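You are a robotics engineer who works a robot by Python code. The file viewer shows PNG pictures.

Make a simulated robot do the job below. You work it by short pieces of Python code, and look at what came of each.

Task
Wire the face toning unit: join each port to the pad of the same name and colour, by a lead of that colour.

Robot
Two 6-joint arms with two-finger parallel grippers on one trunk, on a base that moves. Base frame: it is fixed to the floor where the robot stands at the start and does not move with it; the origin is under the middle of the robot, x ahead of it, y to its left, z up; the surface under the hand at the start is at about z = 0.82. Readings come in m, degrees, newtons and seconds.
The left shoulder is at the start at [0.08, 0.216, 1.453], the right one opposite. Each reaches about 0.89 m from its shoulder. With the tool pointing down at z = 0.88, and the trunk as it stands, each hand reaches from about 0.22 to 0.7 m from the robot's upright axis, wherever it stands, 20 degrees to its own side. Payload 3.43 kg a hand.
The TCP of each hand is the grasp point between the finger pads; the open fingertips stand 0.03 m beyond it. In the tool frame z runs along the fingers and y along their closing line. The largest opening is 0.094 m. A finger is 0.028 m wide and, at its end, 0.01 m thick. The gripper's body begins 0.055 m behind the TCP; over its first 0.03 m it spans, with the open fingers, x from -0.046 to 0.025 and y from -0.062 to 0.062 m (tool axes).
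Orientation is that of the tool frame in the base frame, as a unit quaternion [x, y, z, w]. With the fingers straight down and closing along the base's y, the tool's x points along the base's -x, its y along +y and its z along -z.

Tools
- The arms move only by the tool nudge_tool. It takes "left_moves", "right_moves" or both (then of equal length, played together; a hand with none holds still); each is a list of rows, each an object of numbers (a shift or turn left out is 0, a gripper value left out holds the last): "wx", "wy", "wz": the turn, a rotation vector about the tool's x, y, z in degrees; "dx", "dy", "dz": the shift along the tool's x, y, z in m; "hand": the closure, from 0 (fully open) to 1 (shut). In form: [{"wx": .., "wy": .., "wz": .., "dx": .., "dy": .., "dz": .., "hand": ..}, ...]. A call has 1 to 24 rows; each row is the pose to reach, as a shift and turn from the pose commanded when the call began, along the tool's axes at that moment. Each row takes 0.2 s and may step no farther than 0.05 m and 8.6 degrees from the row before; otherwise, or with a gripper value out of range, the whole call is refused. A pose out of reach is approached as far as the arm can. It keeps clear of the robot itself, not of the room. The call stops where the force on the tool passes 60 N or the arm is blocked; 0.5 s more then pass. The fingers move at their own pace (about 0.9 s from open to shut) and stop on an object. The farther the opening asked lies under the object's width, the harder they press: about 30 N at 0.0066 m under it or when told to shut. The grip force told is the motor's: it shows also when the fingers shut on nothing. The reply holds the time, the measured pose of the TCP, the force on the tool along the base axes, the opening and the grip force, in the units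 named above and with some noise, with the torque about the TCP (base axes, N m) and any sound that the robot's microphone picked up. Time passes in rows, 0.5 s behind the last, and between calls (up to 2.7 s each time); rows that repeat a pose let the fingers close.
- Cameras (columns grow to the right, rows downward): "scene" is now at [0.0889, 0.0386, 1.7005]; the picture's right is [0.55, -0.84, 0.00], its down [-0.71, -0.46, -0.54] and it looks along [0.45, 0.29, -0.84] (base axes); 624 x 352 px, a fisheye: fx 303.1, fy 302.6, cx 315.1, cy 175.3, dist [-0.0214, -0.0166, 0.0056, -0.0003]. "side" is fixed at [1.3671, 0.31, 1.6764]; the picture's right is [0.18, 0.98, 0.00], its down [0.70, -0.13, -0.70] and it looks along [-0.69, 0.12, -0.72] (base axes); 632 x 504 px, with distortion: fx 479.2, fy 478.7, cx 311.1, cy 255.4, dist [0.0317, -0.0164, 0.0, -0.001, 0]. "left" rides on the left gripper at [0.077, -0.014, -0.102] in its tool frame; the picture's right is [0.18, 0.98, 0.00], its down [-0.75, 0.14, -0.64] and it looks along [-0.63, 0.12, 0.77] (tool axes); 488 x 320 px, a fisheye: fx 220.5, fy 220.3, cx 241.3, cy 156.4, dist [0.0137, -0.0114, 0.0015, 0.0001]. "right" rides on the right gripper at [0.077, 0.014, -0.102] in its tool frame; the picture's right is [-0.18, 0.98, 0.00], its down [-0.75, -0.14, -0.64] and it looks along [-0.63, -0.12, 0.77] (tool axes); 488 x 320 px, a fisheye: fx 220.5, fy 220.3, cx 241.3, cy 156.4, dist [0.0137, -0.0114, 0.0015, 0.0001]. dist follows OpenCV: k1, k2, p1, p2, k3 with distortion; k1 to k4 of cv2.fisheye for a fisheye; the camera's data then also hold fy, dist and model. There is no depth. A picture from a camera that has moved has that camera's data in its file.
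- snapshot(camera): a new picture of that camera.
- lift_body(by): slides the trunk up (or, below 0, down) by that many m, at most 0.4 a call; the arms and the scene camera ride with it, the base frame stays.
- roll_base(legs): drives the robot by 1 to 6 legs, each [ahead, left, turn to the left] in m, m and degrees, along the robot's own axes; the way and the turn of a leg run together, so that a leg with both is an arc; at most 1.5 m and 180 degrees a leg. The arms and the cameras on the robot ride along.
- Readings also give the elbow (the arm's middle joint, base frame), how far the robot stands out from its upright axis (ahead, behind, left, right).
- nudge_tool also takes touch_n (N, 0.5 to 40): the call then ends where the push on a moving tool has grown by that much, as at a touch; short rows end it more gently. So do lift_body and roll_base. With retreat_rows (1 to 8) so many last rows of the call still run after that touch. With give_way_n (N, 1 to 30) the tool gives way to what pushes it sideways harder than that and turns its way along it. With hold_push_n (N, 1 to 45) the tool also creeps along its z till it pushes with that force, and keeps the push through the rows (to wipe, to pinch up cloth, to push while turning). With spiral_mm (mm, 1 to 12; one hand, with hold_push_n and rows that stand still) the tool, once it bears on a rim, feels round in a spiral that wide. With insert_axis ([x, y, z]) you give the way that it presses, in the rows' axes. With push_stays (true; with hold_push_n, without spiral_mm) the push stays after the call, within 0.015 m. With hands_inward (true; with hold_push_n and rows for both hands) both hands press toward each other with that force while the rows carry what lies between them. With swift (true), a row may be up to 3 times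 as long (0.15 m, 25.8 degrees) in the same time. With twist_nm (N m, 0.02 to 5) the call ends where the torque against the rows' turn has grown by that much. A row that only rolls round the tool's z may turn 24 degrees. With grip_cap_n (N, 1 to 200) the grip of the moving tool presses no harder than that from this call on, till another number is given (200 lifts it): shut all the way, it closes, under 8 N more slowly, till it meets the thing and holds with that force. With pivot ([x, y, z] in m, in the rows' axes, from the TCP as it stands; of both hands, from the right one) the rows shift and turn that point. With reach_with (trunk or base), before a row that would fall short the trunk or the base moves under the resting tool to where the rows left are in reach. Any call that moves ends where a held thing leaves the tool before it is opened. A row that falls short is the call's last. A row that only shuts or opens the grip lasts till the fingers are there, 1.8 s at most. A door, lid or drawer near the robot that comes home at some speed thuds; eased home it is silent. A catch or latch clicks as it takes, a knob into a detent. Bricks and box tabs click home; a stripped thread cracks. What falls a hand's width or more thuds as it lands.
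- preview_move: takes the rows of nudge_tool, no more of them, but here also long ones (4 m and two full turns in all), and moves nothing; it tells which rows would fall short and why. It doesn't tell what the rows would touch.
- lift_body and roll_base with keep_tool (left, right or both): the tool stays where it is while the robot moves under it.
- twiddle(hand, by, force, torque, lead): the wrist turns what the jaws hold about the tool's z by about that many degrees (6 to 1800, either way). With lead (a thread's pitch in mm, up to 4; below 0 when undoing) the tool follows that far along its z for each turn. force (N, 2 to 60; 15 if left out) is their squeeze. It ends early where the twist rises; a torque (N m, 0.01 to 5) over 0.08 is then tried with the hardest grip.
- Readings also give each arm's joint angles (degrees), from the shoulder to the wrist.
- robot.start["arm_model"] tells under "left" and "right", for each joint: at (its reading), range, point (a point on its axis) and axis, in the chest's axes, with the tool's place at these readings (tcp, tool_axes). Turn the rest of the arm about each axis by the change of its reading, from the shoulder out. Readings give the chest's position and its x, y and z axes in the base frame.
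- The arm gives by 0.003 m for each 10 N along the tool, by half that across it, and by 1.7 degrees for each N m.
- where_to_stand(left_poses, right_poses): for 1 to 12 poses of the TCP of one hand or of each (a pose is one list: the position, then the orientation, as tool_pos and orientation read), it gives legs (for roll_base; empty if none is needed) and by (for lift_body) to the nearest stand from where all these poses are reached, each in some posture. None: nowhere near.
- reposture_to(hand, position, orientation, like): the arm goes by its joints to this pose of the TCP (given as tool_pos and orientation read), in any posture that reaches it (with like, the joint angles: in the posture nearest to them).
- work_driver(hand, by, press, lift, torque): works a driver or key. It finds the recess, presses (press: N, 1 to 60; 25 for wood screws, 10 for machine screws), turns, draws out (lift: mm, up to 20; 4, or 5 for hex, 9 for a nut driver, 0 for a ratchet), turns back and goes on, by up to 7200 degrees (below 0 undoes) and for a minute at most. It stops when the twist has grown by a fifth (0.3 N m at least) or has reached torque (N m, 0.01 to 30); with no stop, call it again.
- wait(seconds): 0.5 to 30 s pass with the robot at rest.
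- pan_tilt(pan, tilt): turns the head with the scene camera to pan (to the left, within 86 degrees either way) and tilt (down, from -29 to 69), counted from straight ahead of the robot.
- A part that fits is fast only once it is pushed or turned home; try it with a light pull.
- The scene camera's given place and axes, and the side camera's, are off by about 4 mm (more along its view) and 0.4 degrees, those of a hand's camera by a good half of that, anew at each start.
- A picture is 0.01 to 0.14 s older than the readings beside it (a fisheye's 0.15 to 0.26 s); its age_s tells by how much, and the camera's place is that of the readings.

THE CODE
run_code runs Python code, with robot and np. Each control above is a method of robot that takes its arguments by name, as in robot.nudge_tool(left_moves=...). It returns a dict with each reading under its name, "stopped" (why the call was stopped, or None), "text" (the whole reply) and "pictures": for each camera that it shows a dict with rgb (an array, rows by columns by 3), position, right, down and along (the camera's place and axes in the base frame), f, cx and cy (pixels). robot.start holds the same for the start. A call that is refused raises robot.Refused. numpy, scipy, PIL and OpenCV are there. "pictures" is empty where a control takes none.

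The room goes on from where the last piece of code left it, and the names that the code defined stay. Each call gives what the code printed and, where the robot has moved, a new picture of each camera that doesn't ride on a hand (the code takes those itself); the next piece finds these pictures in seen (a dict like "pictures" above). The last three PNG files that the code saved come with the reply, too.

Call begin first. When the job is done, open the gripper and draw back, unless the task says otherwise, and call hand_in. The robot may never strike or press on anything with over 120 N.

Request:
begin()

```text
The code runs in /workdir/runs/start0.
time_s: 0.0
left_tool_pos: [0.3815, 0.4953, 0.9984]
left_orientation: [0.0, 1.0, 0.0, 0.0]
left_wrist_force: [-0.2, -0.2, 0.7]
left_moment: [0.0, -0.02, -0.02]
left_opening: 0.0939
left_gripper_force: 0.0
left_joint angles: [42.8, 11.1, 0.0, 103.8, 0.0, -114.9, -42.8]
left_elbow: [0.1549, 0.2893, 1.1052]
right_tool_pos: [0.615, 0.1107, 1.1389]
right_orientation: [0.0, 1.0, 0.001, 0.0]
right_wrist_force: [0.2, 0.4, 0.2]
right_moment: [0.05, 0.01, -0.01]
right_opening: 0.0941
right_gripper_force: 0.1
right_joint angles: [-31.4, 54.1, 0.0, 55.7, 0.0, -109.8, 31.4]
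right_elbow: [0.3468, -0.0511, 1.2727]
trunk travel left (down, up): [-0.785, 0.055]
robot x, y, heading: [0.0014, 0.0011, -0.2]
stands out: [0.668, 0.332, 0.556, 0.312]
chest position: [0.0003, 0.0012, 1.4528]
chest axes: [[1.0, 0.0, -0.0002], [0.0, 1.0, -0.0001], [0.0002, 0.0001, 1.0]]
head pan, tilt: [33.3, 57.6]
at 0 s; pictures: scene, side
```

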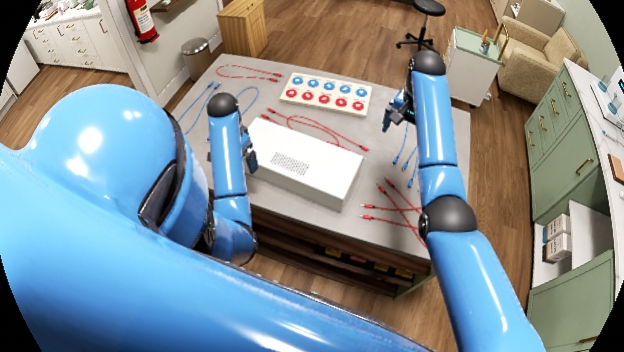

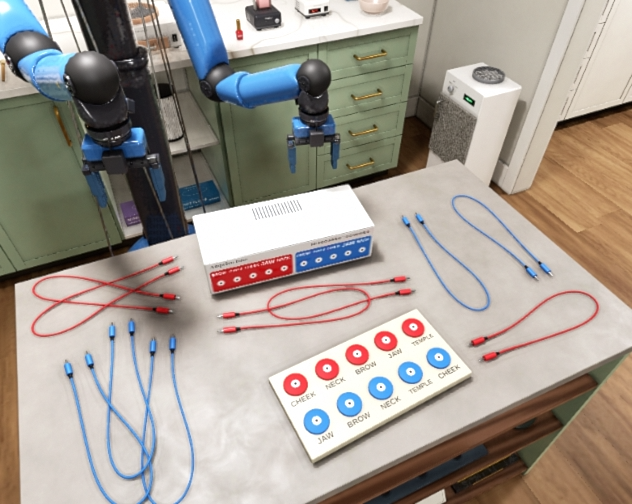

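```python
from PIL import Image
import cv2, json
print(robot.start.keys())
for k,v in robot.start['pictures'].items(): print(k,{a:b for a,b in v.items() if a!='rgb'})
print(robot.start['arm_model'])
def save(rgb,name,scale=1,crop=None):
    im=Image.fromarray(rgb)
    if crop: im=im.crop(crop)
    im=im.resize((int(im.width*scale),int(im.height*scale)),Image.LANCZOS); im.save(name)
s=robot.start['pictures']['side']
save(s['rgb'],'side.png',2.8,(0,160,632,504))
l=robot.snapshot(camera='left'); r=robot.snapshot(camera='right')
print(l.keys()); print(l['text'])
save(l['pictures']['left']['rgb'],'l.png',2.5);save(r['pictures']['right']['rgb'],'r.png',2.5)
```

```text
dict_keys(['stopped', 'text', 'time_s', 'left_tool_pos', 'left_orientation', 'left_wrist_force', 'left_moment', 'left_opening', 'left_gripper_force', 'left_joint angles', 'left_elbow', 'right_tool_pos', 'right_orientation', 'right_wrist_force', 'right_moment', 'right_opening', 'right_gripper_force', 'right_joint angles', 'right_elbow', 'trunk travel left (down, up)', 'robot x, y, heading', 'stands out', 'chest position', 'chest axes', 'head pan, tilt', 'pictures', 'arm_model'])
scene {'position': array([0.0889, 0.0386, 1.7005]), 'right': array([ 0.5487, -0.836 ,  0.    ]), 'down': array([-0.706 , -0.4634, -0.5355]), 'along': array([ 0.4476,  0.2939, -0.8445]), 'f': 303.1, 'cx': 315.1, 'cy': 175.3, 'fy': 302.6, 'dist': array([-0.0214, -0.0166,  0.0056, -0.0003]), 'model': 'fisheye', 'age_s': 0.196}
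right {'position': array([0.5394, 0.1254, 1.2412]), 'right': array([ 1.848e-01,  9.828e-01, -7.000e-04]), 'down': array([ 0.7539, -0.1413,  0.6416]), 'along': array([ 0.6304, -0.1192, -0.767 ]), 'f': 220.5, 'cx': 241.3, 'cy': 156.4, 'fy': 220.3, 'dist': array([ 0.0137, -0.0114,  0.0015,  0.0001]), 'model': 'fisheye', 'age_s': 0.208}
left {'position': array([0.3035, 0.479 , 1.1011]), 'right': array([-1.840e-01,  9.829e-01, -7.000e-04]), 'down': array([0.7527, 0.1413, 0.6429]), 'along': array([ 0.6321,  0.1177, -0.7659]), 'f': 220.5, 'cx': 241.3, 'cy': 156.4, 'fy': 220.3, 'dist': array([ 0.0137, -0.0114,  0.0015,  0.0001]), 'model': 'fisheye', 'age_s': 0.193}
side {'position': array([1.3671, 0.31  , 1.6764]), 'right': array([0.1759, 0.9844, 0.    ]), 'down': array([ 0.705 , -0.126 , -0.6979]), 'along': array([-0.687 ,  0.1228, -0.7162]), 'f': 479.2, 'cx': 311.1, 'cy': 255.4, 'fy': 478.7, 'dist': array([ 0.0317, -0.0164,  0.    , -0.001 ,  0.    ]), 'model': 'radial', 'age_s': 0.101}
{'left': {'at': [42.85, 11.12, 0.0, 103.81, 0.02, -114.9, -42.81], 'range': [[-107.0, 107.0], [-66.0, 124.0], [0.0, 0.0], [2.0, 147.0], [-164.0, 164.0], [-115.0, 115.0], [-172.0, 172.0]], 'point': [[0.0796, 0.2154, 0.1021], [0.0796, 0.2154, 0.0003], [0.095, 0.2297, -0.1064], [0.1576, 0.2877, -0.3482], [0.2366, 0.361, -0.3389], [0.3802, 0.4941, -0.2479], [0.3802, 0.4942, -0.3179]], 'axis': [[-0.0002, -0.0001, 1.0], [0.68, -0.7332, 0.0001], [0.0, 0.0, 0.0], [0.68, -0.7332, 0.0001], [-0.6648, -0.6166, -0.4217], [0.6799, -0.7333, 0.0004], [-0.0008, -0.0002, 1.0]], 'slides': [False, False, False, False, False, False, False], 'tcp': [0.3803, 0.4942, -0.4529], 'tool_axes': [[-1.0, -0.0006, -0.0008], [-0.0006, 1.0, 0.0002], [0.0008, 0.0002, -1.0]]}, 'right': {'at': [-31.37, 54.09, 0.0, 55.71, 0.0, -109.8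, 31.36], 'range': [[-107.0, 107.0], [-66.0, 124.0], [0.0, 0.0], [2.0, 147.0], [-164.0, 164.0], [-115.0, 115.0], [-172.0, 172.0]], 'point': [[0.0796, -0.2158, 0.1021], [0.0796, -0.2158, 0.0002], [0.1549, -0.17, -0.0635], [0.3489, -0.0517, -0.1823], [0.4412, 0.0046, -0.1827], [0.6147, 0.1103, -0.1095], [0.6147, 0.1103, -0.1795]], 'axis': [[0.0002, 0.0001, -1.0], [0.5205, -0.8538, 0.0], [0.0, 0.0, 0.0], [0.5205, -0.8538, 0.0], [0.8033, 0.4897, 0.339], [0.5205, -0.8539, 0.0001], [0.0003, 0.0001, -1.0]], 'slides': [False, False, False, False, False, False, False], 'tcp': [0.6148, 0.1104, -0.3145], 'tool_axes': [[-1.0, -0.0001, -0.0003], [-0.0001, 1.0, 0.0001], [0.0003, 0.0001, -1.0]]}}
dict_keys(['stopped', 'text', 'taken', 'pictures'])
taken
at 0 s; pictures: side.png, l.png, r.png
```

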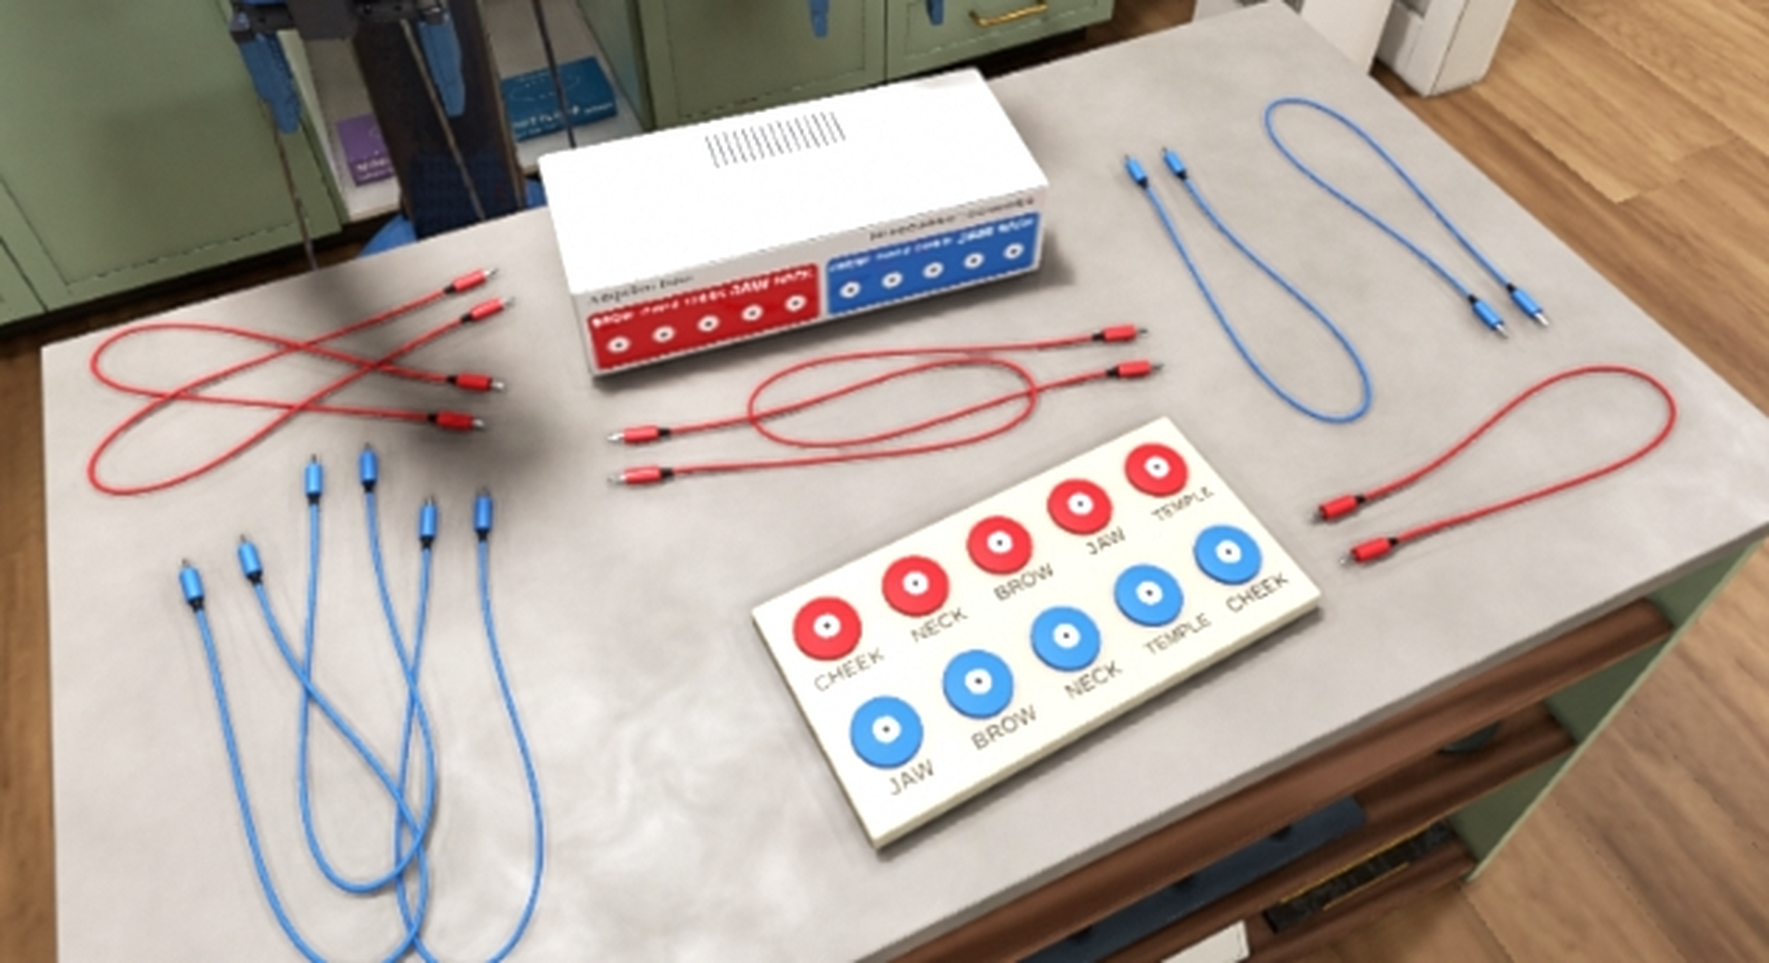

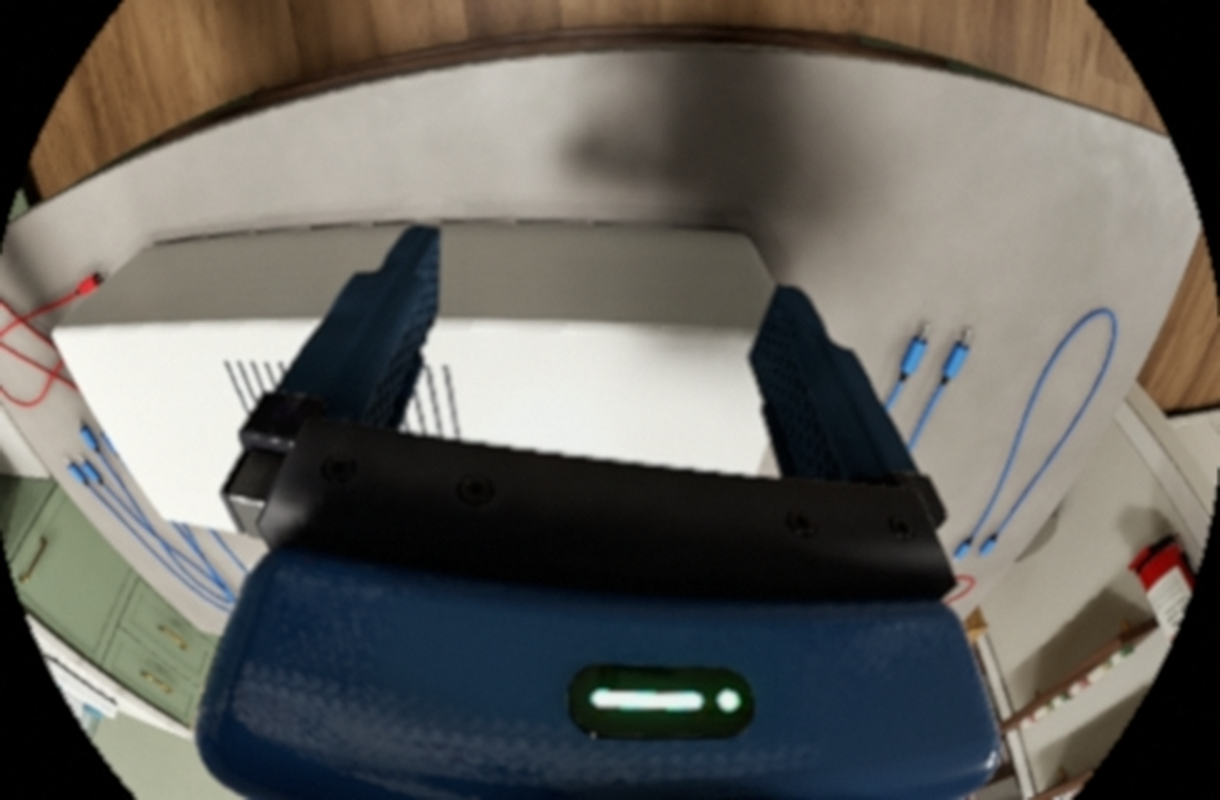

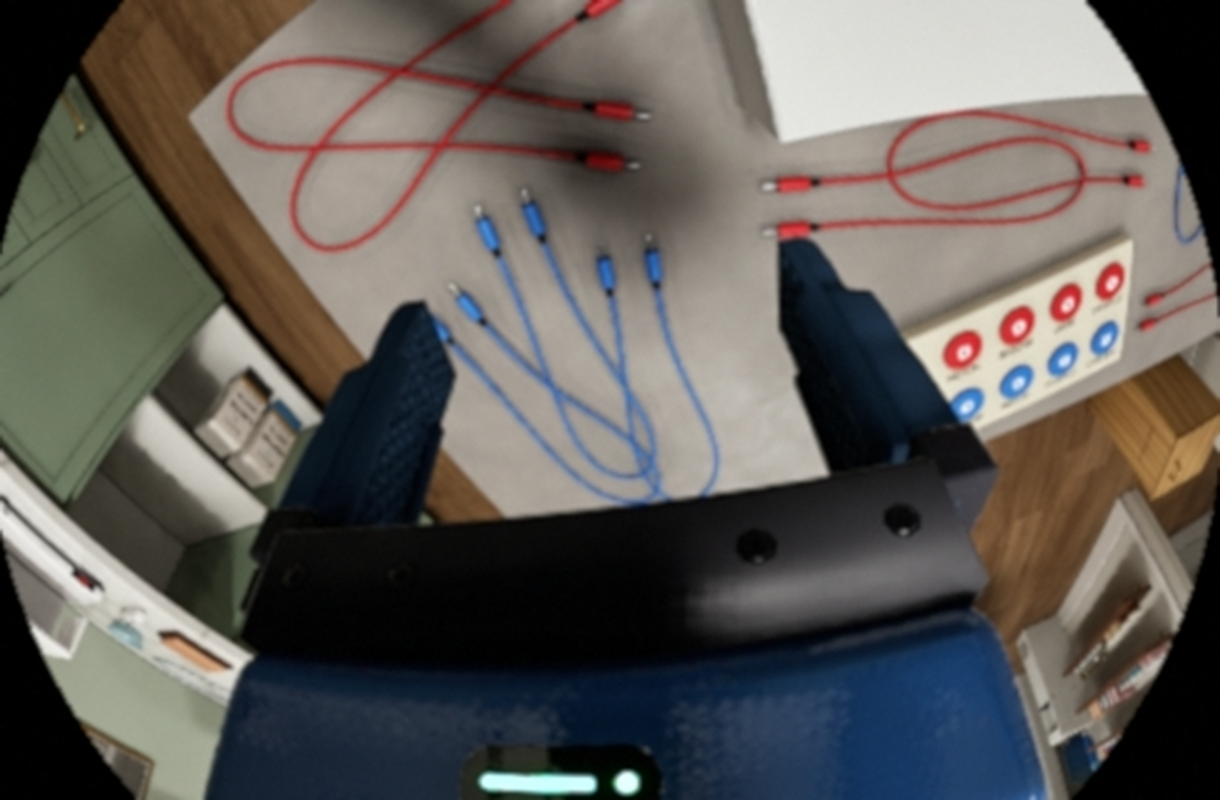

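```python
from scipy.spatial.transform import Rotation as Rot
from PIL import ImageDraw
def camR(c): return np.stack([c['right'],c['down'],c['along']],1)
def orthoR(c):
    u,s,vt=np.linalg.svd(camR(c)); return u@vt
def proj(c,P):
    P=np.asarray(P,float); sh=P.shape[:-1]; P=P.reshape(-1,3)
    q=(P-c['position'])@orthoR(c); d=c['dist']
    if c['model']=='fisheye':
        r=np.hypot(q[:,0],q[:,1])+1e-12; th=np.arctan2(r,q[:,2])
        td=th*(1+d[0]*th**2+d[1]*th**4+d[2]*th**6+d[3]*th**8)
        x=q[:,0]/r*td; y=q[:,1]/r*td
    else:
        a=q[:,0]/q[:,2]; b=q[:,1]/q[:,2]; r2=a*a+b*b; k=1+d[0]*r2+d[1]*r2**2+d[4]*r2**3
        x=a*k+2*d[2]*a*b+d[3]*(r2+2*a*a); y=b*k+d[2]*(r2+2*b*b)+2*d[3]*a*b
    return np.stack([c['f']*x+c['cx'],c['fy']*y+c['cy']],1).reshape(sh+(2,))
def ray(c,uv):
    x=(uv[0]-c['cx'])/c['f']; y=(uv[1]-c['cy'])/c['fy']; d=c['dist']
    if c['model']=='fisheye':
        td=np.hypot(x,y)+1e-12; th=td
        for i in range(20): th=td/(1+d[0]*th**2+d[1]*th**4+d[2]*th**6+d[3]*th**8)
        v=np.array([x/td*np.sin(th),y/td*np.sin(th),np.cos(th)])
    else:
        a,b=x,y
        for i in range(20):
            r2=a*a+b*b; k=1+d[0]*r2+d[1]*r2**2+d[4]*r2**3
            a=(x-2*d[2]*a*b-d[3]*(r2+2*a*a))/k; b=(y-d[2]*(r2+2*b*b)-2*d[3]*a*b)/k
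        v=np.array([a,b,1]); v/=np.linalg.norm(v)
    return orthoR(c)@v
def onz(c,uv,z):
    v=ray(c,uv); return c['position']+v*(z-c['position'][2])/v[2]
def tri(obs):
    A=np.zeros((3,3));b=np.zeros(3)
    for c,uv in obs:
        v=ray(c,uv); M=np.eye(3)-np.outer(v,v); A+=M; b+=M@c['position']
    p=np.linalg.solve(A,b)
    return p,[np.round(proj(c,p)-np.array(uv),1) for c,uv in obs]
def topview(c,z,x0,x1,y0,y1,res=0.001,grid=0.05,name=None):
    # image: right = +y, down = +x  (as the side camera sees it)
    ys=np.arange(y0,y1,res); xs=np.arange(x0,x1,res)
    X,Y=np.meshgrid(xs,ys,indexing='ij'); uv=proj(c,np.stack([X,Y,np.full_like(X,z)],-1)).astype(np.float32)
    im=cv2.remap(c['rgb'],uv[...,0],uv[...,1],cv2.INTER_CUBIC)
    im=np.ascontiguousarray(im)
    if grid:
        ov=im.copy()
        for x in np.arange(np.ceil(x0/grid)*grid,x1,grid):
            i=int(round((x-x0)/res)); cv2.line(ov,(0,i),(im.shape[1],i),(0,160,0),1); cv2.putText(im,'%.2f'%x,(2,i-2),0,0.45,(0,0,0),1);cv2.putText(ov,'%.2f'%x,(2,i-2),0,0.45,(0,0,0),1)
        for y in np.arange(np.ceil(y0/grid)*grid,y1,grid):
            j=int(round((y-y0)/res)); cv2.line(ov,(j,0),(j,im.shape[0]),(0,160,0),1); cv2.putText(im,'%.2f'%y,(j+2,12),0,0.45,(0,0,0),1);cv2.putText(ov,'%.2f'%y,(j+2,12),0,0.45,(0,0,0),1)
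        im=cv2.addWeighted(im,0.65,ov,0.35,0)
    if name: Image.fromarray(im).save(name)
    return im
np.set_printoptions(precision=4,suppress=True,linewidth=160)
S0=robot.start['pictures']['side']; C0=robot.start['pictures']['scene']; R0=r['pictures']['right']; L0=l['pictures']['left']
def sp(u,v): return (u/2.8-0.32,v/2.8+160-0.32)
def hp(u,v): return (u/2.5-0.3,v/2.5-0.3)
print(tri([(S0,sp(640,434)),(R0,hp(792,185))]))
print(tri([(S0,sp(475,382)),(R0,hp(612,110))]))
print(tri([(S0,sp(484,512)),(R0,hp(653,265))]))
print(tri([(S0,sp(1135,170)),(L0,hp(912,357))]))
print(tri([(S0,sp(572,292)),(R0,hp(783,141))]))
print(tri([(S0,sp(914,583)),(R0,hp(963,352))]))
topview(S0,0.825,0.2,1.15,-0.2,1.15,0.0008,name='top.png');
```

```text
(array([0.6976, 0.2459, 0.8252]), [array([ 1. , -0.5]), array([-1.2,  0.4])])
(array([0.6184, 0.115 , 0.8219]), [array([ 0.6, -0.1]), array([-0.6,  0.2])])
(array([0.752 , 0.1259, 0.8266]), [array([ 0.4, -0.1]), array([-0.4,  0.1])])
(array([0.4631, 0.7269, 0.8222]), [array([-0.,  0.]), array([0.1, 0. ])])
(array([0.6309, 0.211 , 0.9263]), [array([ 1.4, -0.7]), array([-2. ,  0.7])])
(array([0.8791, 0.4293, 0.8469]), [array([ 1. , -0.9]), array([-0.9,  0.2])])
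at 0 s; pictures: top.png
```

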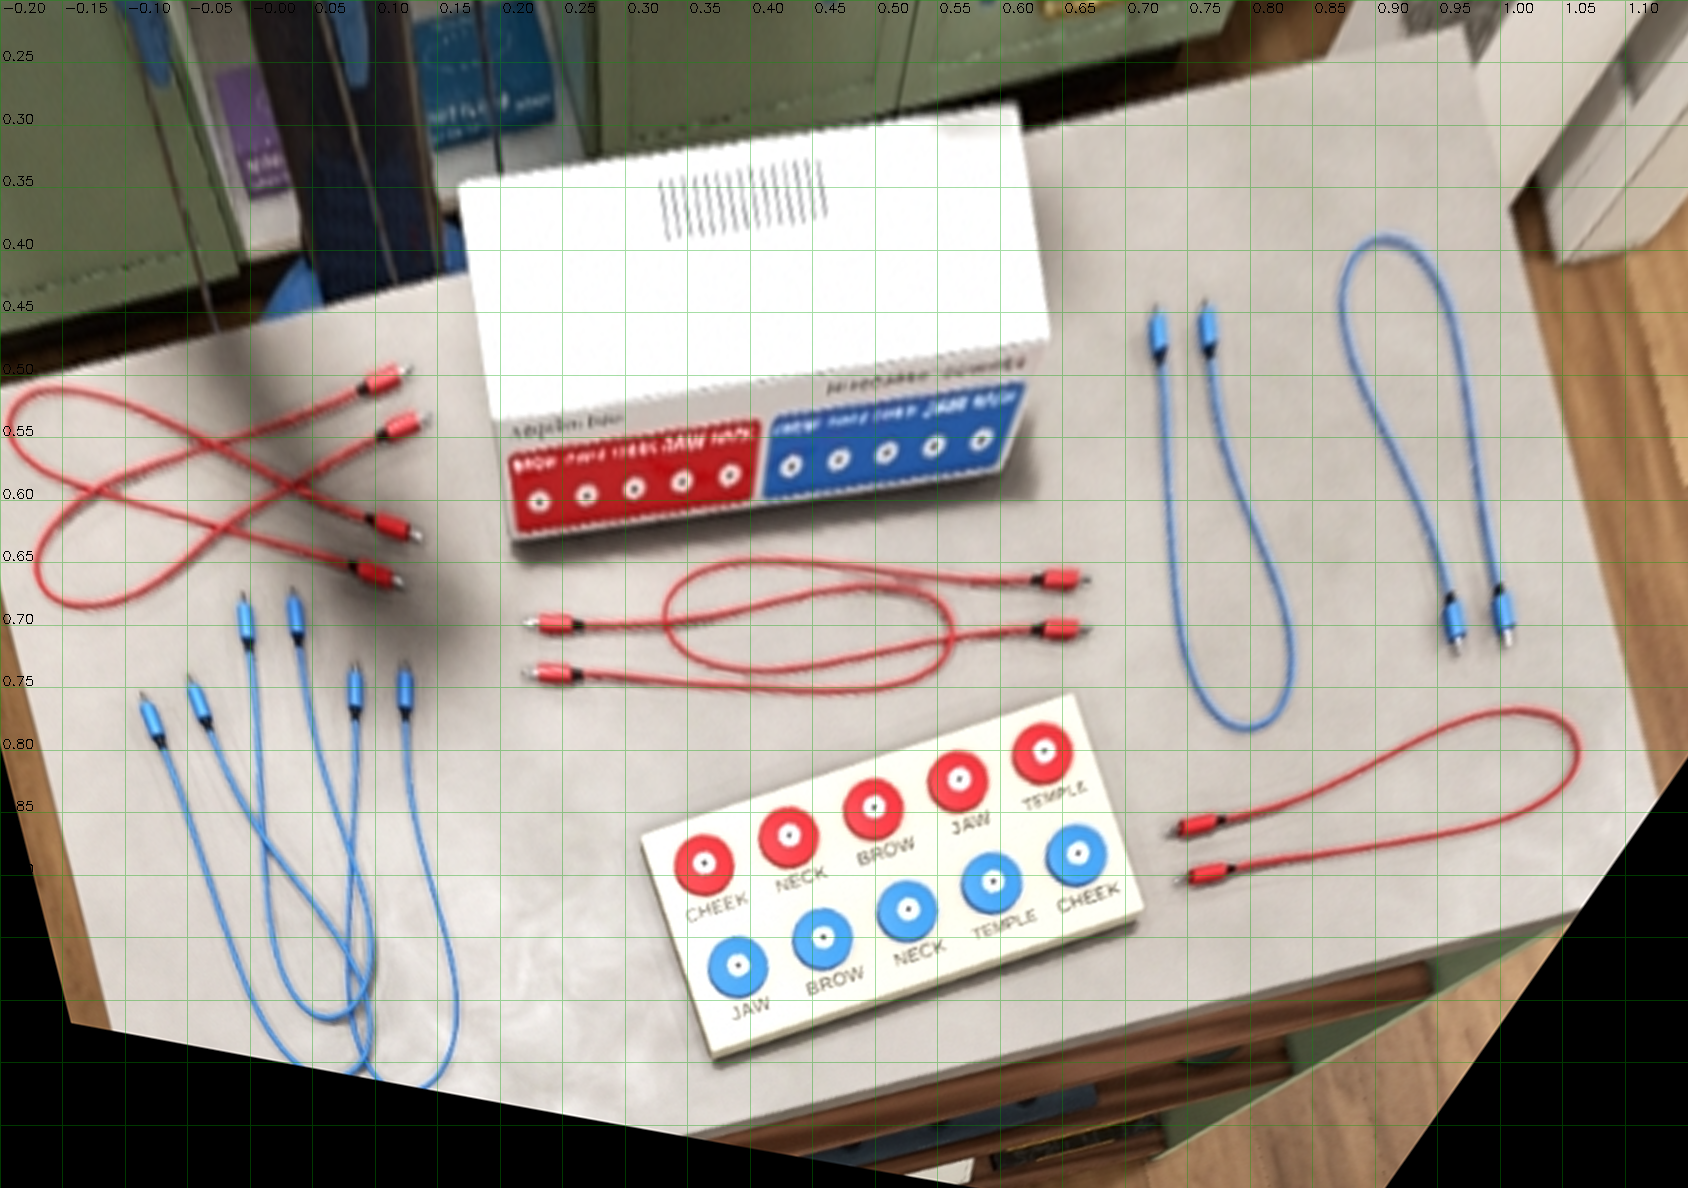

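```python
import datetime
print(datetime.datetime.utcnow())
views=[]
for pan,tilt in [(-80,45),(-35,40),(10,35),(60,35)]:
    o=robot.pan_tilt(pan=pan,tilt=tilt)
    c=o['pictures'].get('scene') or robot.snapshot(camera='scene')['pictures']['scene']
    views.append(c)
print(o['text'])
im=np.vstack([np.hstack([views[0]['rgb'],views[1]['rgb']]),np.hstack([views[2]['rgb'],views[3]['rgb']])])
save(im,'room.png',1.5)
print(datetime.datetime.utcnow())
```

```text
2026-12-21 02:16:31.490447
time_s: 6.9
left_tool_pos: [0.3815, 0.4953, 0.9985]
left_orientation: [0.0, 1.0, 0.0, 0.0]
left_wrist_force: [0.9, -0.5, 0.1]
left_moment: [-0.04, 0.01, -0.02]
left_opening: 0.0939
left_gripper_force: 0.2
left_joint angles: [42.8, 11.1, 0.0, 103.8, 0.0, -114.9, -42.8]
left_elbow: [0.1549, 0.2893, 1.1052]
right_tool_pos: [0.615, 0.1107, 1.1389]
right_orientation: [0.0, 1.0, 0.001, 0.0]
right_wrist_force: [0.3, 0.3, -0.3]
right_moment: [0.02, 0.02, 0.02]
right_opening: 0.0941
right_gripper_force: 0.1
right_joint angles: [-31.4, 54.1, 0.0, 55.7, 0.0, -109.8, 31.4]
right_elbow: [0.3468, -0.0511, 1.2727]
trunk travel left (down, up): [-0.785, 0.055]
robot x, y, heading: [0.0014, 0.0011, -0.2]
stands out: [0.668, 0.332, 0.556, 0.312]
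chest position: [0.0002, 0.0012, 1.4528]
chest axes: [[1.0, 0.0, -0.0002], [0.0, 1.0, -0.0001], [0.0002, 0.0001, 1.0]]
head pan, tilt: [59.9, 35.0]
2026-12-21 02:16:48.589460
at 7 s; pictures: scene, side, room.png
```

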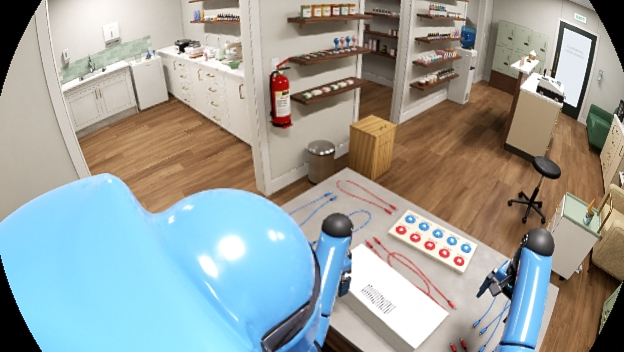

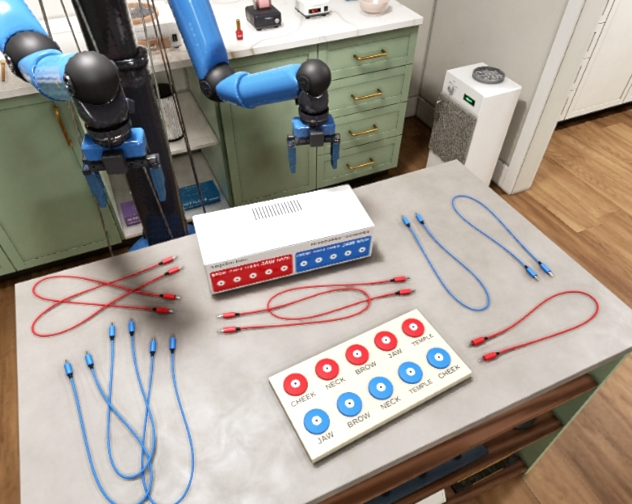

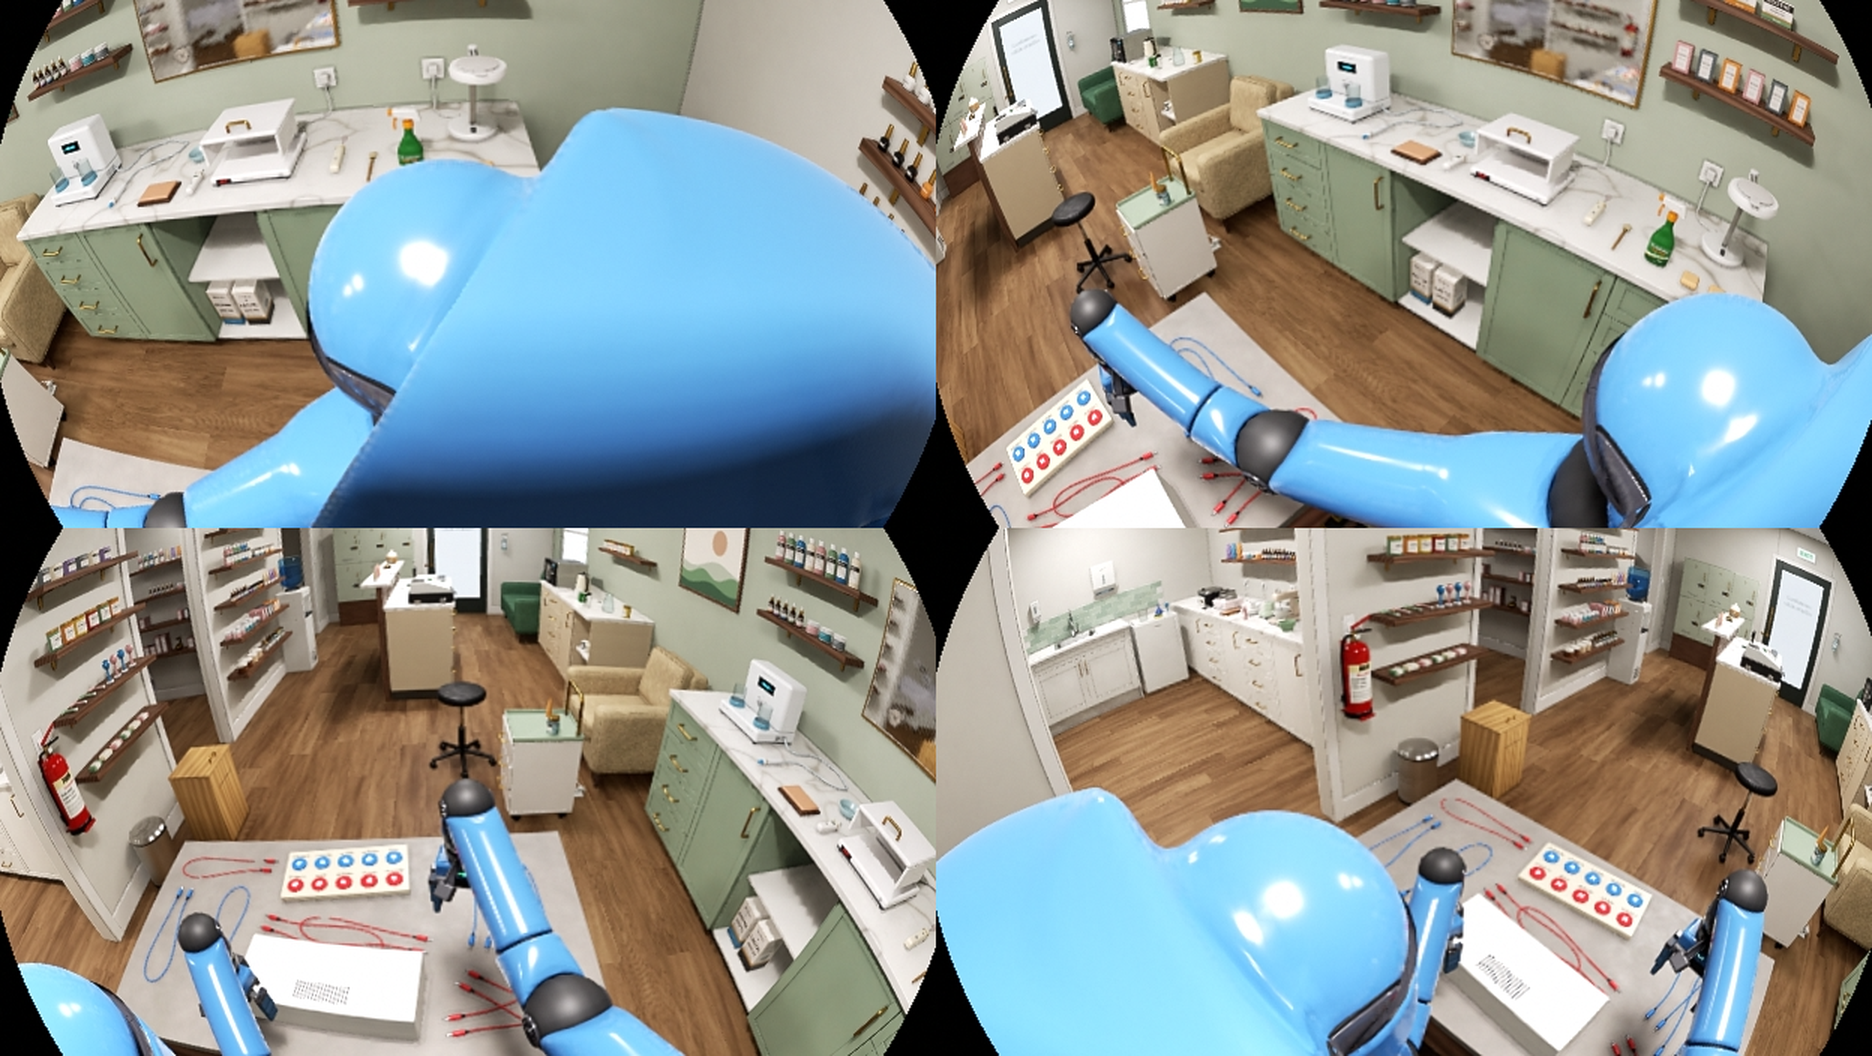

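```python
def rp(u,v):
    i=(1 if u>=936 else 0)+(2 if v>=528 else 0)
    return views[i],((u%936)/1.5-0.17,(v%528)/1.5-0.17)
ang=np.radians(13.6); U=np.array([np.cos(ang),np.sin(ang),0]); V=np.array([-np.sin(ang),np.cos(ang),0])
def show(n,u,v,z=0):
    c,uv=rp(u,v); p=onz(c,uv,z); print(n,p,'table frame',round(p@U,3),round(p@V,3))
show('table far right',557,831,.82);show('table far left',185,841,.82);show('table right edge',600,985,.82);show('table left edge',120,1010,.82)
show('counter base far',1290,238);show('counter base',1478,355);show('counter base',1570,412)
show('counter top far',1258,108,.9);show('counter top',1500,218,.9);show('counter top',1660,290,.9)
show('trolley',1168,300);show('trolley',1217,272);show('trolley',508,818);show('trolley',575,817)
show('stool',465,778);show('stool',432,768)
show('hamper',1495,800);show('hamper',1524,779);show('bin',1425,803);show('wall',1330,820);show('wall2',120,940)
show('armchair',1220,222);show('armchair',600,782)
for n,uv in [('near right',(44,349)),('near left',(1280,3)),('far left',(1769,520))]:
    p=onz(S0,sp(*uv),.82); print(n,p,p@U,p@V)
for n,uv in [('back counter',(398,168)),('back counter',(330,190)),('purifier',(490,186))]:
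    p=onz(S0,uv,0); print(n,p,p@U,p@V)
```

```text
table far right [ 1.232  -0.0567  0.82  ] table frame 1.184 -0.345
table far left [0.9275 1.1798 0.82  ] table frame 1.179 0.929
table right edge [ 0.6824 -0.1829  0.82  ] table frame 0.62 -0.338
table left edge [0.2718 0.9678 0.82  ] table frame 0.492 0.877
counter base far [ 2.4316 -0.7396  0.    ] table frame 2.19 -1.291
counter base [ 1.0225 -1.1032  0.    ] table frame 0.734 -1.313
counter base [ 0.5063 -1.2221  0.    ] table frame 0.205 -1.307
counter top far [ 2.4745 -0.6939  0.9   ] table frame 2.242 -1.256
counter top [ 0.9218 -0.987   0.9   ] table frame 0.664 -1.176
counter top [ 0.379  -1.1478  0.9   ] table frame 0.098 -1.205
trolley [2.3234 0.1441 0.    ] table frame 2.292 -0.406
trolley [ 2.3885 -0.2104  0.    ] table frame 2.272 -0.766
trolley [2.3095 0.1835 0.    ] table frame 2.288 -0.365
trolley [ 2.3889 -0.2321  0.    ] table frame 2.267 -0.787
stool [2.7033 0.5278 0.    ] table frame 2.752 -0.123
stool [2.7914 0.7866 0.    ] table frame 2.898 0.108
hamper [1.7547 1.8497 0.    ] table frame 2.14 1.385
hamper [2.0984 1.9414 0.    ] table frame 2.496 1.394
bin [1.3403 2.0536 0.    ] table frame 1.786 1.681
wall [ 0.741   2.1955 -0.    ] table frame 1.237 1.96
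wall2 [0.784  2.1334 0.    ] table frame 1.264 1.889
armchair [ 2.9279 -0.3842  0.    ] table frame 2.755 -1.062
armchair [ 2.8228 -0.4163  0.    ] table frame 2.646 -1.068
near right [ 0.5171 -0.2384  0.82  ] 0.44658632126454156 -0.3533259898954418
near left [0.2236 0.9703 0.82  ] 0.4455128907844233 0.8904665863453444
far left [0.9225 1.0705 0.82  ] 1.1483555698510577 0.8236074343837486
back counter [-0.8634  1.2323  0.    ] -0.5494453747494381 1.4007555458667829
back counter [-0.729   0.7928  0.    ] -0.522143615044132 0.9419679624652152
purifier [-0.6034  1.6917  0.    ] -0.18872757072034044 1.786153260020209
at 7 s; pictures: none, as the robot has not moved
```

```python
from scipy.optimize import least_squares
AM=robot.start['arm_model']
ST={k:v for k,v in o.items() if k not in('pictures','text')}
def upd(o):
    for k,v in o.items():
        if k not in('pictures','text'): ST[k]=v
    ST['text']=o['text']
    return o
def pose(h): return np.array(ST[h+'_tool_pos']),Rot.from_quat(ST[h+'_orientation']).as_matrix()
def joints(h): return np.array(ST[h+'_joint angles'])
def chest(): return np.array(ST['chest position']),np.array(ST['chest axes']).T
def rod(a,t):
    K=np.array([[0,-a[2],a[1]],[a[2],0,-a[0]],[-a[1],a[0],0]]); return np.eye(3)+np.sin(t)*K+(1-np.cos(t))*K@K
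def fk(h,q,pts=False):
    m=AM[h]; R=np.eye(3); t=np.zeros(3); P=[]
    for i in range(7):
        p=np.array(m['point'][i]); P.append(R@p+t)
        if i==2: continue
        a=np.array(m['axis'][i]); a=a/np.linalg.norm(a); Ri=rod(a,np.radians(q[i]-m['at'][i]))
        t=t+R@(p-Ri@p); R=R@Ri
    tp=R@np.array(m['tcp'])+t; TR=R@np.array(m['tool_axes']).T
    return (tp,TR,P) if pts else (tp,TR)
def wrap(a): return (a+180)%360-180
def ik(h,p,R,ch=None):
    """all solutions (analytic-ish), sorted by joint margin"""
    cp,cR=ch if ch is not None else chest()
    p=cR.T@(np.array(p)-cp); R=cR.T@R; m=AM[h]; at=np.array(m['at'])
    S=np.array(m['point'][1]);E=np.array(m['point'][3]);W=np.array(m['point'][5])
    Lw=np.linalg.norm(np.array(m['tcp'])-W); w=p-R[:,2]*Lw
    l1=np.linalg.norm(E-S); l2=np.linalg.norm(W-E)
    az0=np.arctan2(*(W-S)[[1,0]]); d=w-S; az=np.arctan2(d[1],d[0])
    sg=np.sign(m['axis'][0][2]); q=at.copy(); q[0]=at[0]+sg*wrap(np.degrees(az-az0))
    D=np.linalg.norm(d)
    if D>l1+l2-1e-4 or D<abs(l1-l2)+1e-3: return []
    el=lambda v:np.arctan2(v[2],np.hypot(v[0],v[1]))
    a10=el(E-S); a20=el(W-E)
    a1=el(d)-np.arccos((l1*l1+D*D-l2*l2)/(2*l1*D)); a2=el(d)+np.arccos((l2*l2+D*D-l1*l1)/(2*l2*D))
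    q[1]=at[1]+np.degrees(a1-a10); q[3]=at[3]+np.degrees((a2-a1)-(a20-a10))
    q[4:]=0
    _,Rz=fk(h,q)   # tool z along the forearm
    M=Rz.T@R
    if h not in _wx:
        ax=[]
        for i in (4,5,6):
            q2=q.copy(); q2[i]=10; ax.append(Rot.from_matrix(Rz.T@fk(h,q2)[1]).as_rotvec()/np.radians(10))
        _wx[h]=ax
    ax=_wx[h]
    e=Rot.from_matrix(M).as_euler('ZYZ',degrees=True); out=[]
    for a,b,c in ((e[0],e[1],e[2]),(wrap(e[0]+180),-e[1],wrap(e[2]+180))):
        qq=q.copy(); qq[4]=a*np.sign(ax[0][2]); qq[5]=b*np.sign(ax[1][1]); qq[6]=c*np.sign(ax[2][2])
        rg=np.array(m['range']); mg=np.minimum(qq-rg[:,0],rg[:,1]-qq); mg[2]=999
        out.append((mg.min(),qq))
    out.sort(key=lambda x:-x[0]); return out
_wx={}
for h in('left','right'):
    print(ik(h,*pose(h)),joints(h),_wx[h])
def rows_to(h,path,hand=None,step=0.04,astep=7.5,start=None):
    p0,R0_=start if start is not None else pose(h); rows=[]; pp,Rp=p0,R0_
    for p,R in path:
        p=np.array(p,float); R=Rp if R is None else R
        rv=Rot.from_matrix(Rp.T@R).as_rotvec()
        n=max(1,int(np.ceil(max(np.linalg.norm(p-pp)/step,np.degrees(np.linalg.norm(rv))/astep))))
        for i in range(1,n+1):
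            pi=pp+(p-pp)*i/n; Ri=Rp@Rot.from_rotvec(rv*i/n).as_matrix()
            d=R0_.T@(pi-p0); w=np.degrees(Rot.from_matrix(R0_.T@Ri).as_rotvec())
            row=dict(dx=float(d[0]),dy=float(d[1]),dz=float(d[2]),wx=float(w[0]),wy=float(w[1]),wz=float(w[2]))
            if hand is not None: row['hand']=hand
            rows.append(row)
        pp,Rp=p,R
    return rows
def brief(h):
    print(h,'t',ST['time_s'],'pos',ST[h+'_tool_pos'],'F',ST[h+'_wrist_force'],'open',ST[h+'_opening'],'grip',ST[h+'_gripper_force'],'q',ST[h+'_joint angles'],'stop:',ST['stopped'])
def extra():
    ls=[x for x in ST['text'].split('\n') if x.split(':')[0] not in robot.start]
    if ls: print('  >>',' | '.join(ls))
def move(h,p=None,R=None,hand=None,step=0.04,astep=7.5,quiet=False,**kw):
    p=pose(h)[0] if p is None else np.array(p,float); R=pose(h)[1] if R is None else R
    for it in range(12):
        rows=rows_to(h,[(p,R)],hand,step,astep); last=len(rows)<=24
        upd(robot.nudge_tool(**{h+'_moves':rows[:24]},**kw))
        if not quiet or ST['stopped']: extra()
        if last or ST['stopped']: break
    if not quiet or ST['stopped']: brief(h)
    return ST['stopped']
def grip(h,c,**kw):
    upd(robot.nudge_tool(**{h+'_moves':[{'hand':c},{'hand':c}]},**kw)); extra(); brief(h)
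def snap(h): return robot.snapshot(camera=h)['pictures'][h]
p,R=pose('left'); move('left',p+[0.07,0,0.17])
print(ST['text'])
```

```text
[(np.float64(0.33445648184998333), array([  42.7435,   11.1862,    0.    ,  103.4802,   -0.0097, -114.6655,  -42.7387])), (np.float64(-15.99025992630311), array([ 42.7435,  11.1862,   0.    , 103.4802, 179.9903, 114.6655, 137.2613]))] [  42.8   11.1    0.   103.8    0.  -114.9  -42.8] [array([ 0.,  0., -1.]), array([ 0.0001, -1.    , -0.    ]), array([ 0.,  0., -1.])]
[(np.float64(5.041388446313519), array([ -31.2705,   54.0129,    0.    ,   56.0004,    0.1108, -109.9586,   31.3042])), (np.float64(-15.889164324399758), array([ -31.2705,   54.0129,    0.    ,   56.0004, -179.8892,  109.9586, -148.6958]))] [ -31.4   54.1    0.    55.7    0.  -109.8   31.4] [array([ 0., -0.,  1.]), array([ 0., -1., -0.]), array([-0., -0.,  1.])]
  >> left hand out of reach, approached as far as the arm can: row 1 (row 1: joint 5 at its end (1 is at the shoulder); short by 0.034 m and 0.0 degrees) | left joints allow a turn about the tool's z of: [130.0, -210.0]
left t 7.3 pos [0.3831, 0.4945, 1.0024] F [0.6, -0.5, -0.3] open 0.0939 grip 0.0 q [42.7, 11.5, 0.0, 103.8, 0.0, -115.3, -42.7] stop: None
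time_s: 7.3
left_tool_pos: [0.3831, 0.4945, 1.0024]
left_orientation: [0.0, 1.0, 0.0, 0.0]
left_wrist_force: [0.6, -0.5, -0.3]
left_moment: [0.0, -0.02, 0.02]
left_opening: 0.0939
left_gripper_force: 0.0
left_joint angles: [42.7, 11.5, 0.0, 103.8, 0.0, -115.3, -42.7]
left_elbow: [0.1597, 0.2886, 1.1076]
left hand out of reach, approached as far as the arm can: row 1 (row 1: joint 5 at its end (1 is at the shoulder); short by 0.034 m and 0.0 degrees)
right_tool_pos: [0.6153, 0.1108, 1.1386]
right_orientation: [0.0, 1.0, 0.001, 0.0]
right_wrist_force: [0.1, 0.0, 0.1]
right_moment: [0.02, 0.01, 0.03]
right_opening: 0.0941
right_gripper_force: 0.0
right_joint angles: [-31.4, 54.2, 0.0, 55.5, 0.0, -109.7, 31.4]
right_elbow: [0.3471, -0.0508, 1.2692]
left joints allow a turn about the tool's z of: [130.0, -210.0]
trunk travel left (down, up): [-0.785, 0.055]
robot x, y, heading: [0.0014, 0.0011, -0.2]
stands out: [0.668, 0.332, 0.557, 0.312]
chest position: [0.0002, 0.0012, 1.4528]
chest axes: [[1.0, 0.0, -0.0002], [0.0, 1.0, -0.0001], [0.0002, 0.0001, 1.0]]
head pan, tilt: [59.9, 35.0]
at 7 s; pictures: scene, side
```

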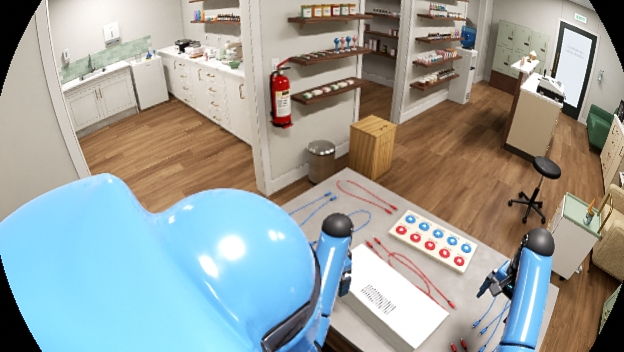

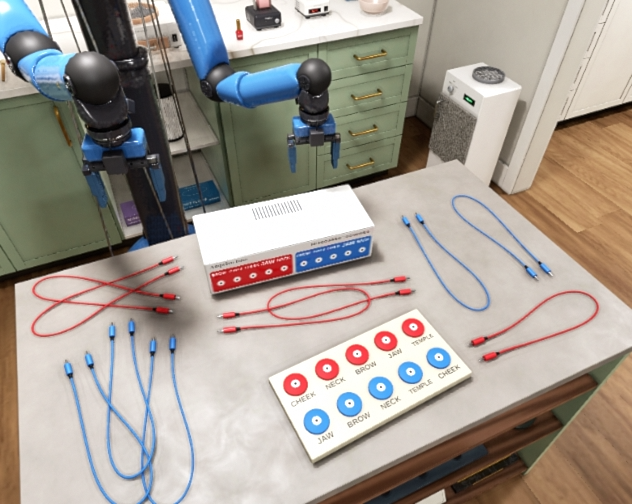

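```python
def ori(az,pitch,roll=0):
    a,p=np.radians([az,pitch]); z=np.array([np.cos(p)*np.cos(a),np.cos(p)*np.sin(a),-np.sin(p)]); y=np.array([-np.sin(a),np.cos(a),0])
    return np.stack([np.cross(y,z),y,z],1)@Rot.from_euler('z',roll,degrees=True).as_matrix()
def chk(h,p,R,ch=None):
    s=ik(h,p,R,ch); return (round(s[0][0],1),np.round(s[0][1])) if s else None
def chkpath(h,path,ch=None):
    pp,Rp=pose(h)
    for p,R in path:
        rv=Rot.from_matrix(Rp.T@R).as_rotvec()
        for t in np.linspace(0.2,1,5): print(chk(h,pp+(np.array(p)-pp)*t,Rp@Rot.from_rotvec(rv*t).as_matrix(),ch))
        pp,Rp=np.array(p),R
chkpath('left',[([0.55,0.42,1.12],ori(0,45))])
chkpath('right',[([0.55,0.22,1.10],ori(80,45))])
```

```text
(np.float64(2.6), array([  41.,   11.,    0.,  108.,    6., -112.,  -38.]))
(np.float64(7.0), array([  39.,   11.,    0.,  111.,   12., -108.,  -34.]))
(np.float64(12.8), array([  37.,   11.,    0.,  114.,   16., -102.,  -30.]))
(np.float64(20.0), array([ 35.,  11.,   0., 115.,  20., -95., -27.]))
(np.float64(28.3), array([ 32.,  11.,   0., 116.,  22., -87., -25.]))
(np.float64(9.5), array([ -33.,   47.,    0.,   68.,    3., -105.,   19.]))
(np.float64(15.9), array([-34.,  41.,   0.,  76.,   7., -99.,   5.]))
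(np.float64(23.2), array([-34.,  36.,   0.,  81.,  14., -92.,  -9.]))
(np.float64(30.4), array([-34.,  33.,   0.,  82.,  22., -85., -25.]))
(np.float64(36.3), array([-33.,  32.,   0.,  79.,  32., -79., -44.]))
at 7 s; pictures: none, as the robot has not moved
```

```python
move('left',[0.55,0.42,1.12],ori(0,45))
move('right',[0.50,0.27,1.10],ori(85,40))
c=snap('right'); save(c['rgb'],'r.png',3)
G1=c; GL=pose('left')
```

```text
>> left joints allow a turn about the tool's z of: [140.0, -190.0]
left t 9.3 pos [0.5497, 0.419, 1.1226] F [-0.2, -0.2, -0.1] open 0.0939 grip 0.1 q [32.1, 11.0, 0.0, 115.9, 22.2, -86.5, -25.3] stop: None
  >> right joints allow a turn about the tool's z of: [210.0, -120.0]
right t 12.3 pos [0.4986, 0.2704, 1.0995] F [0.0, 0.7, 0.2] open 0.0941 grip 0.0 q [-39.1, 29.4, 0.0, 80.8, 34.7, -73.6, -44.5] stop: None
at 12 s; pictures: scene, side, r.png
```

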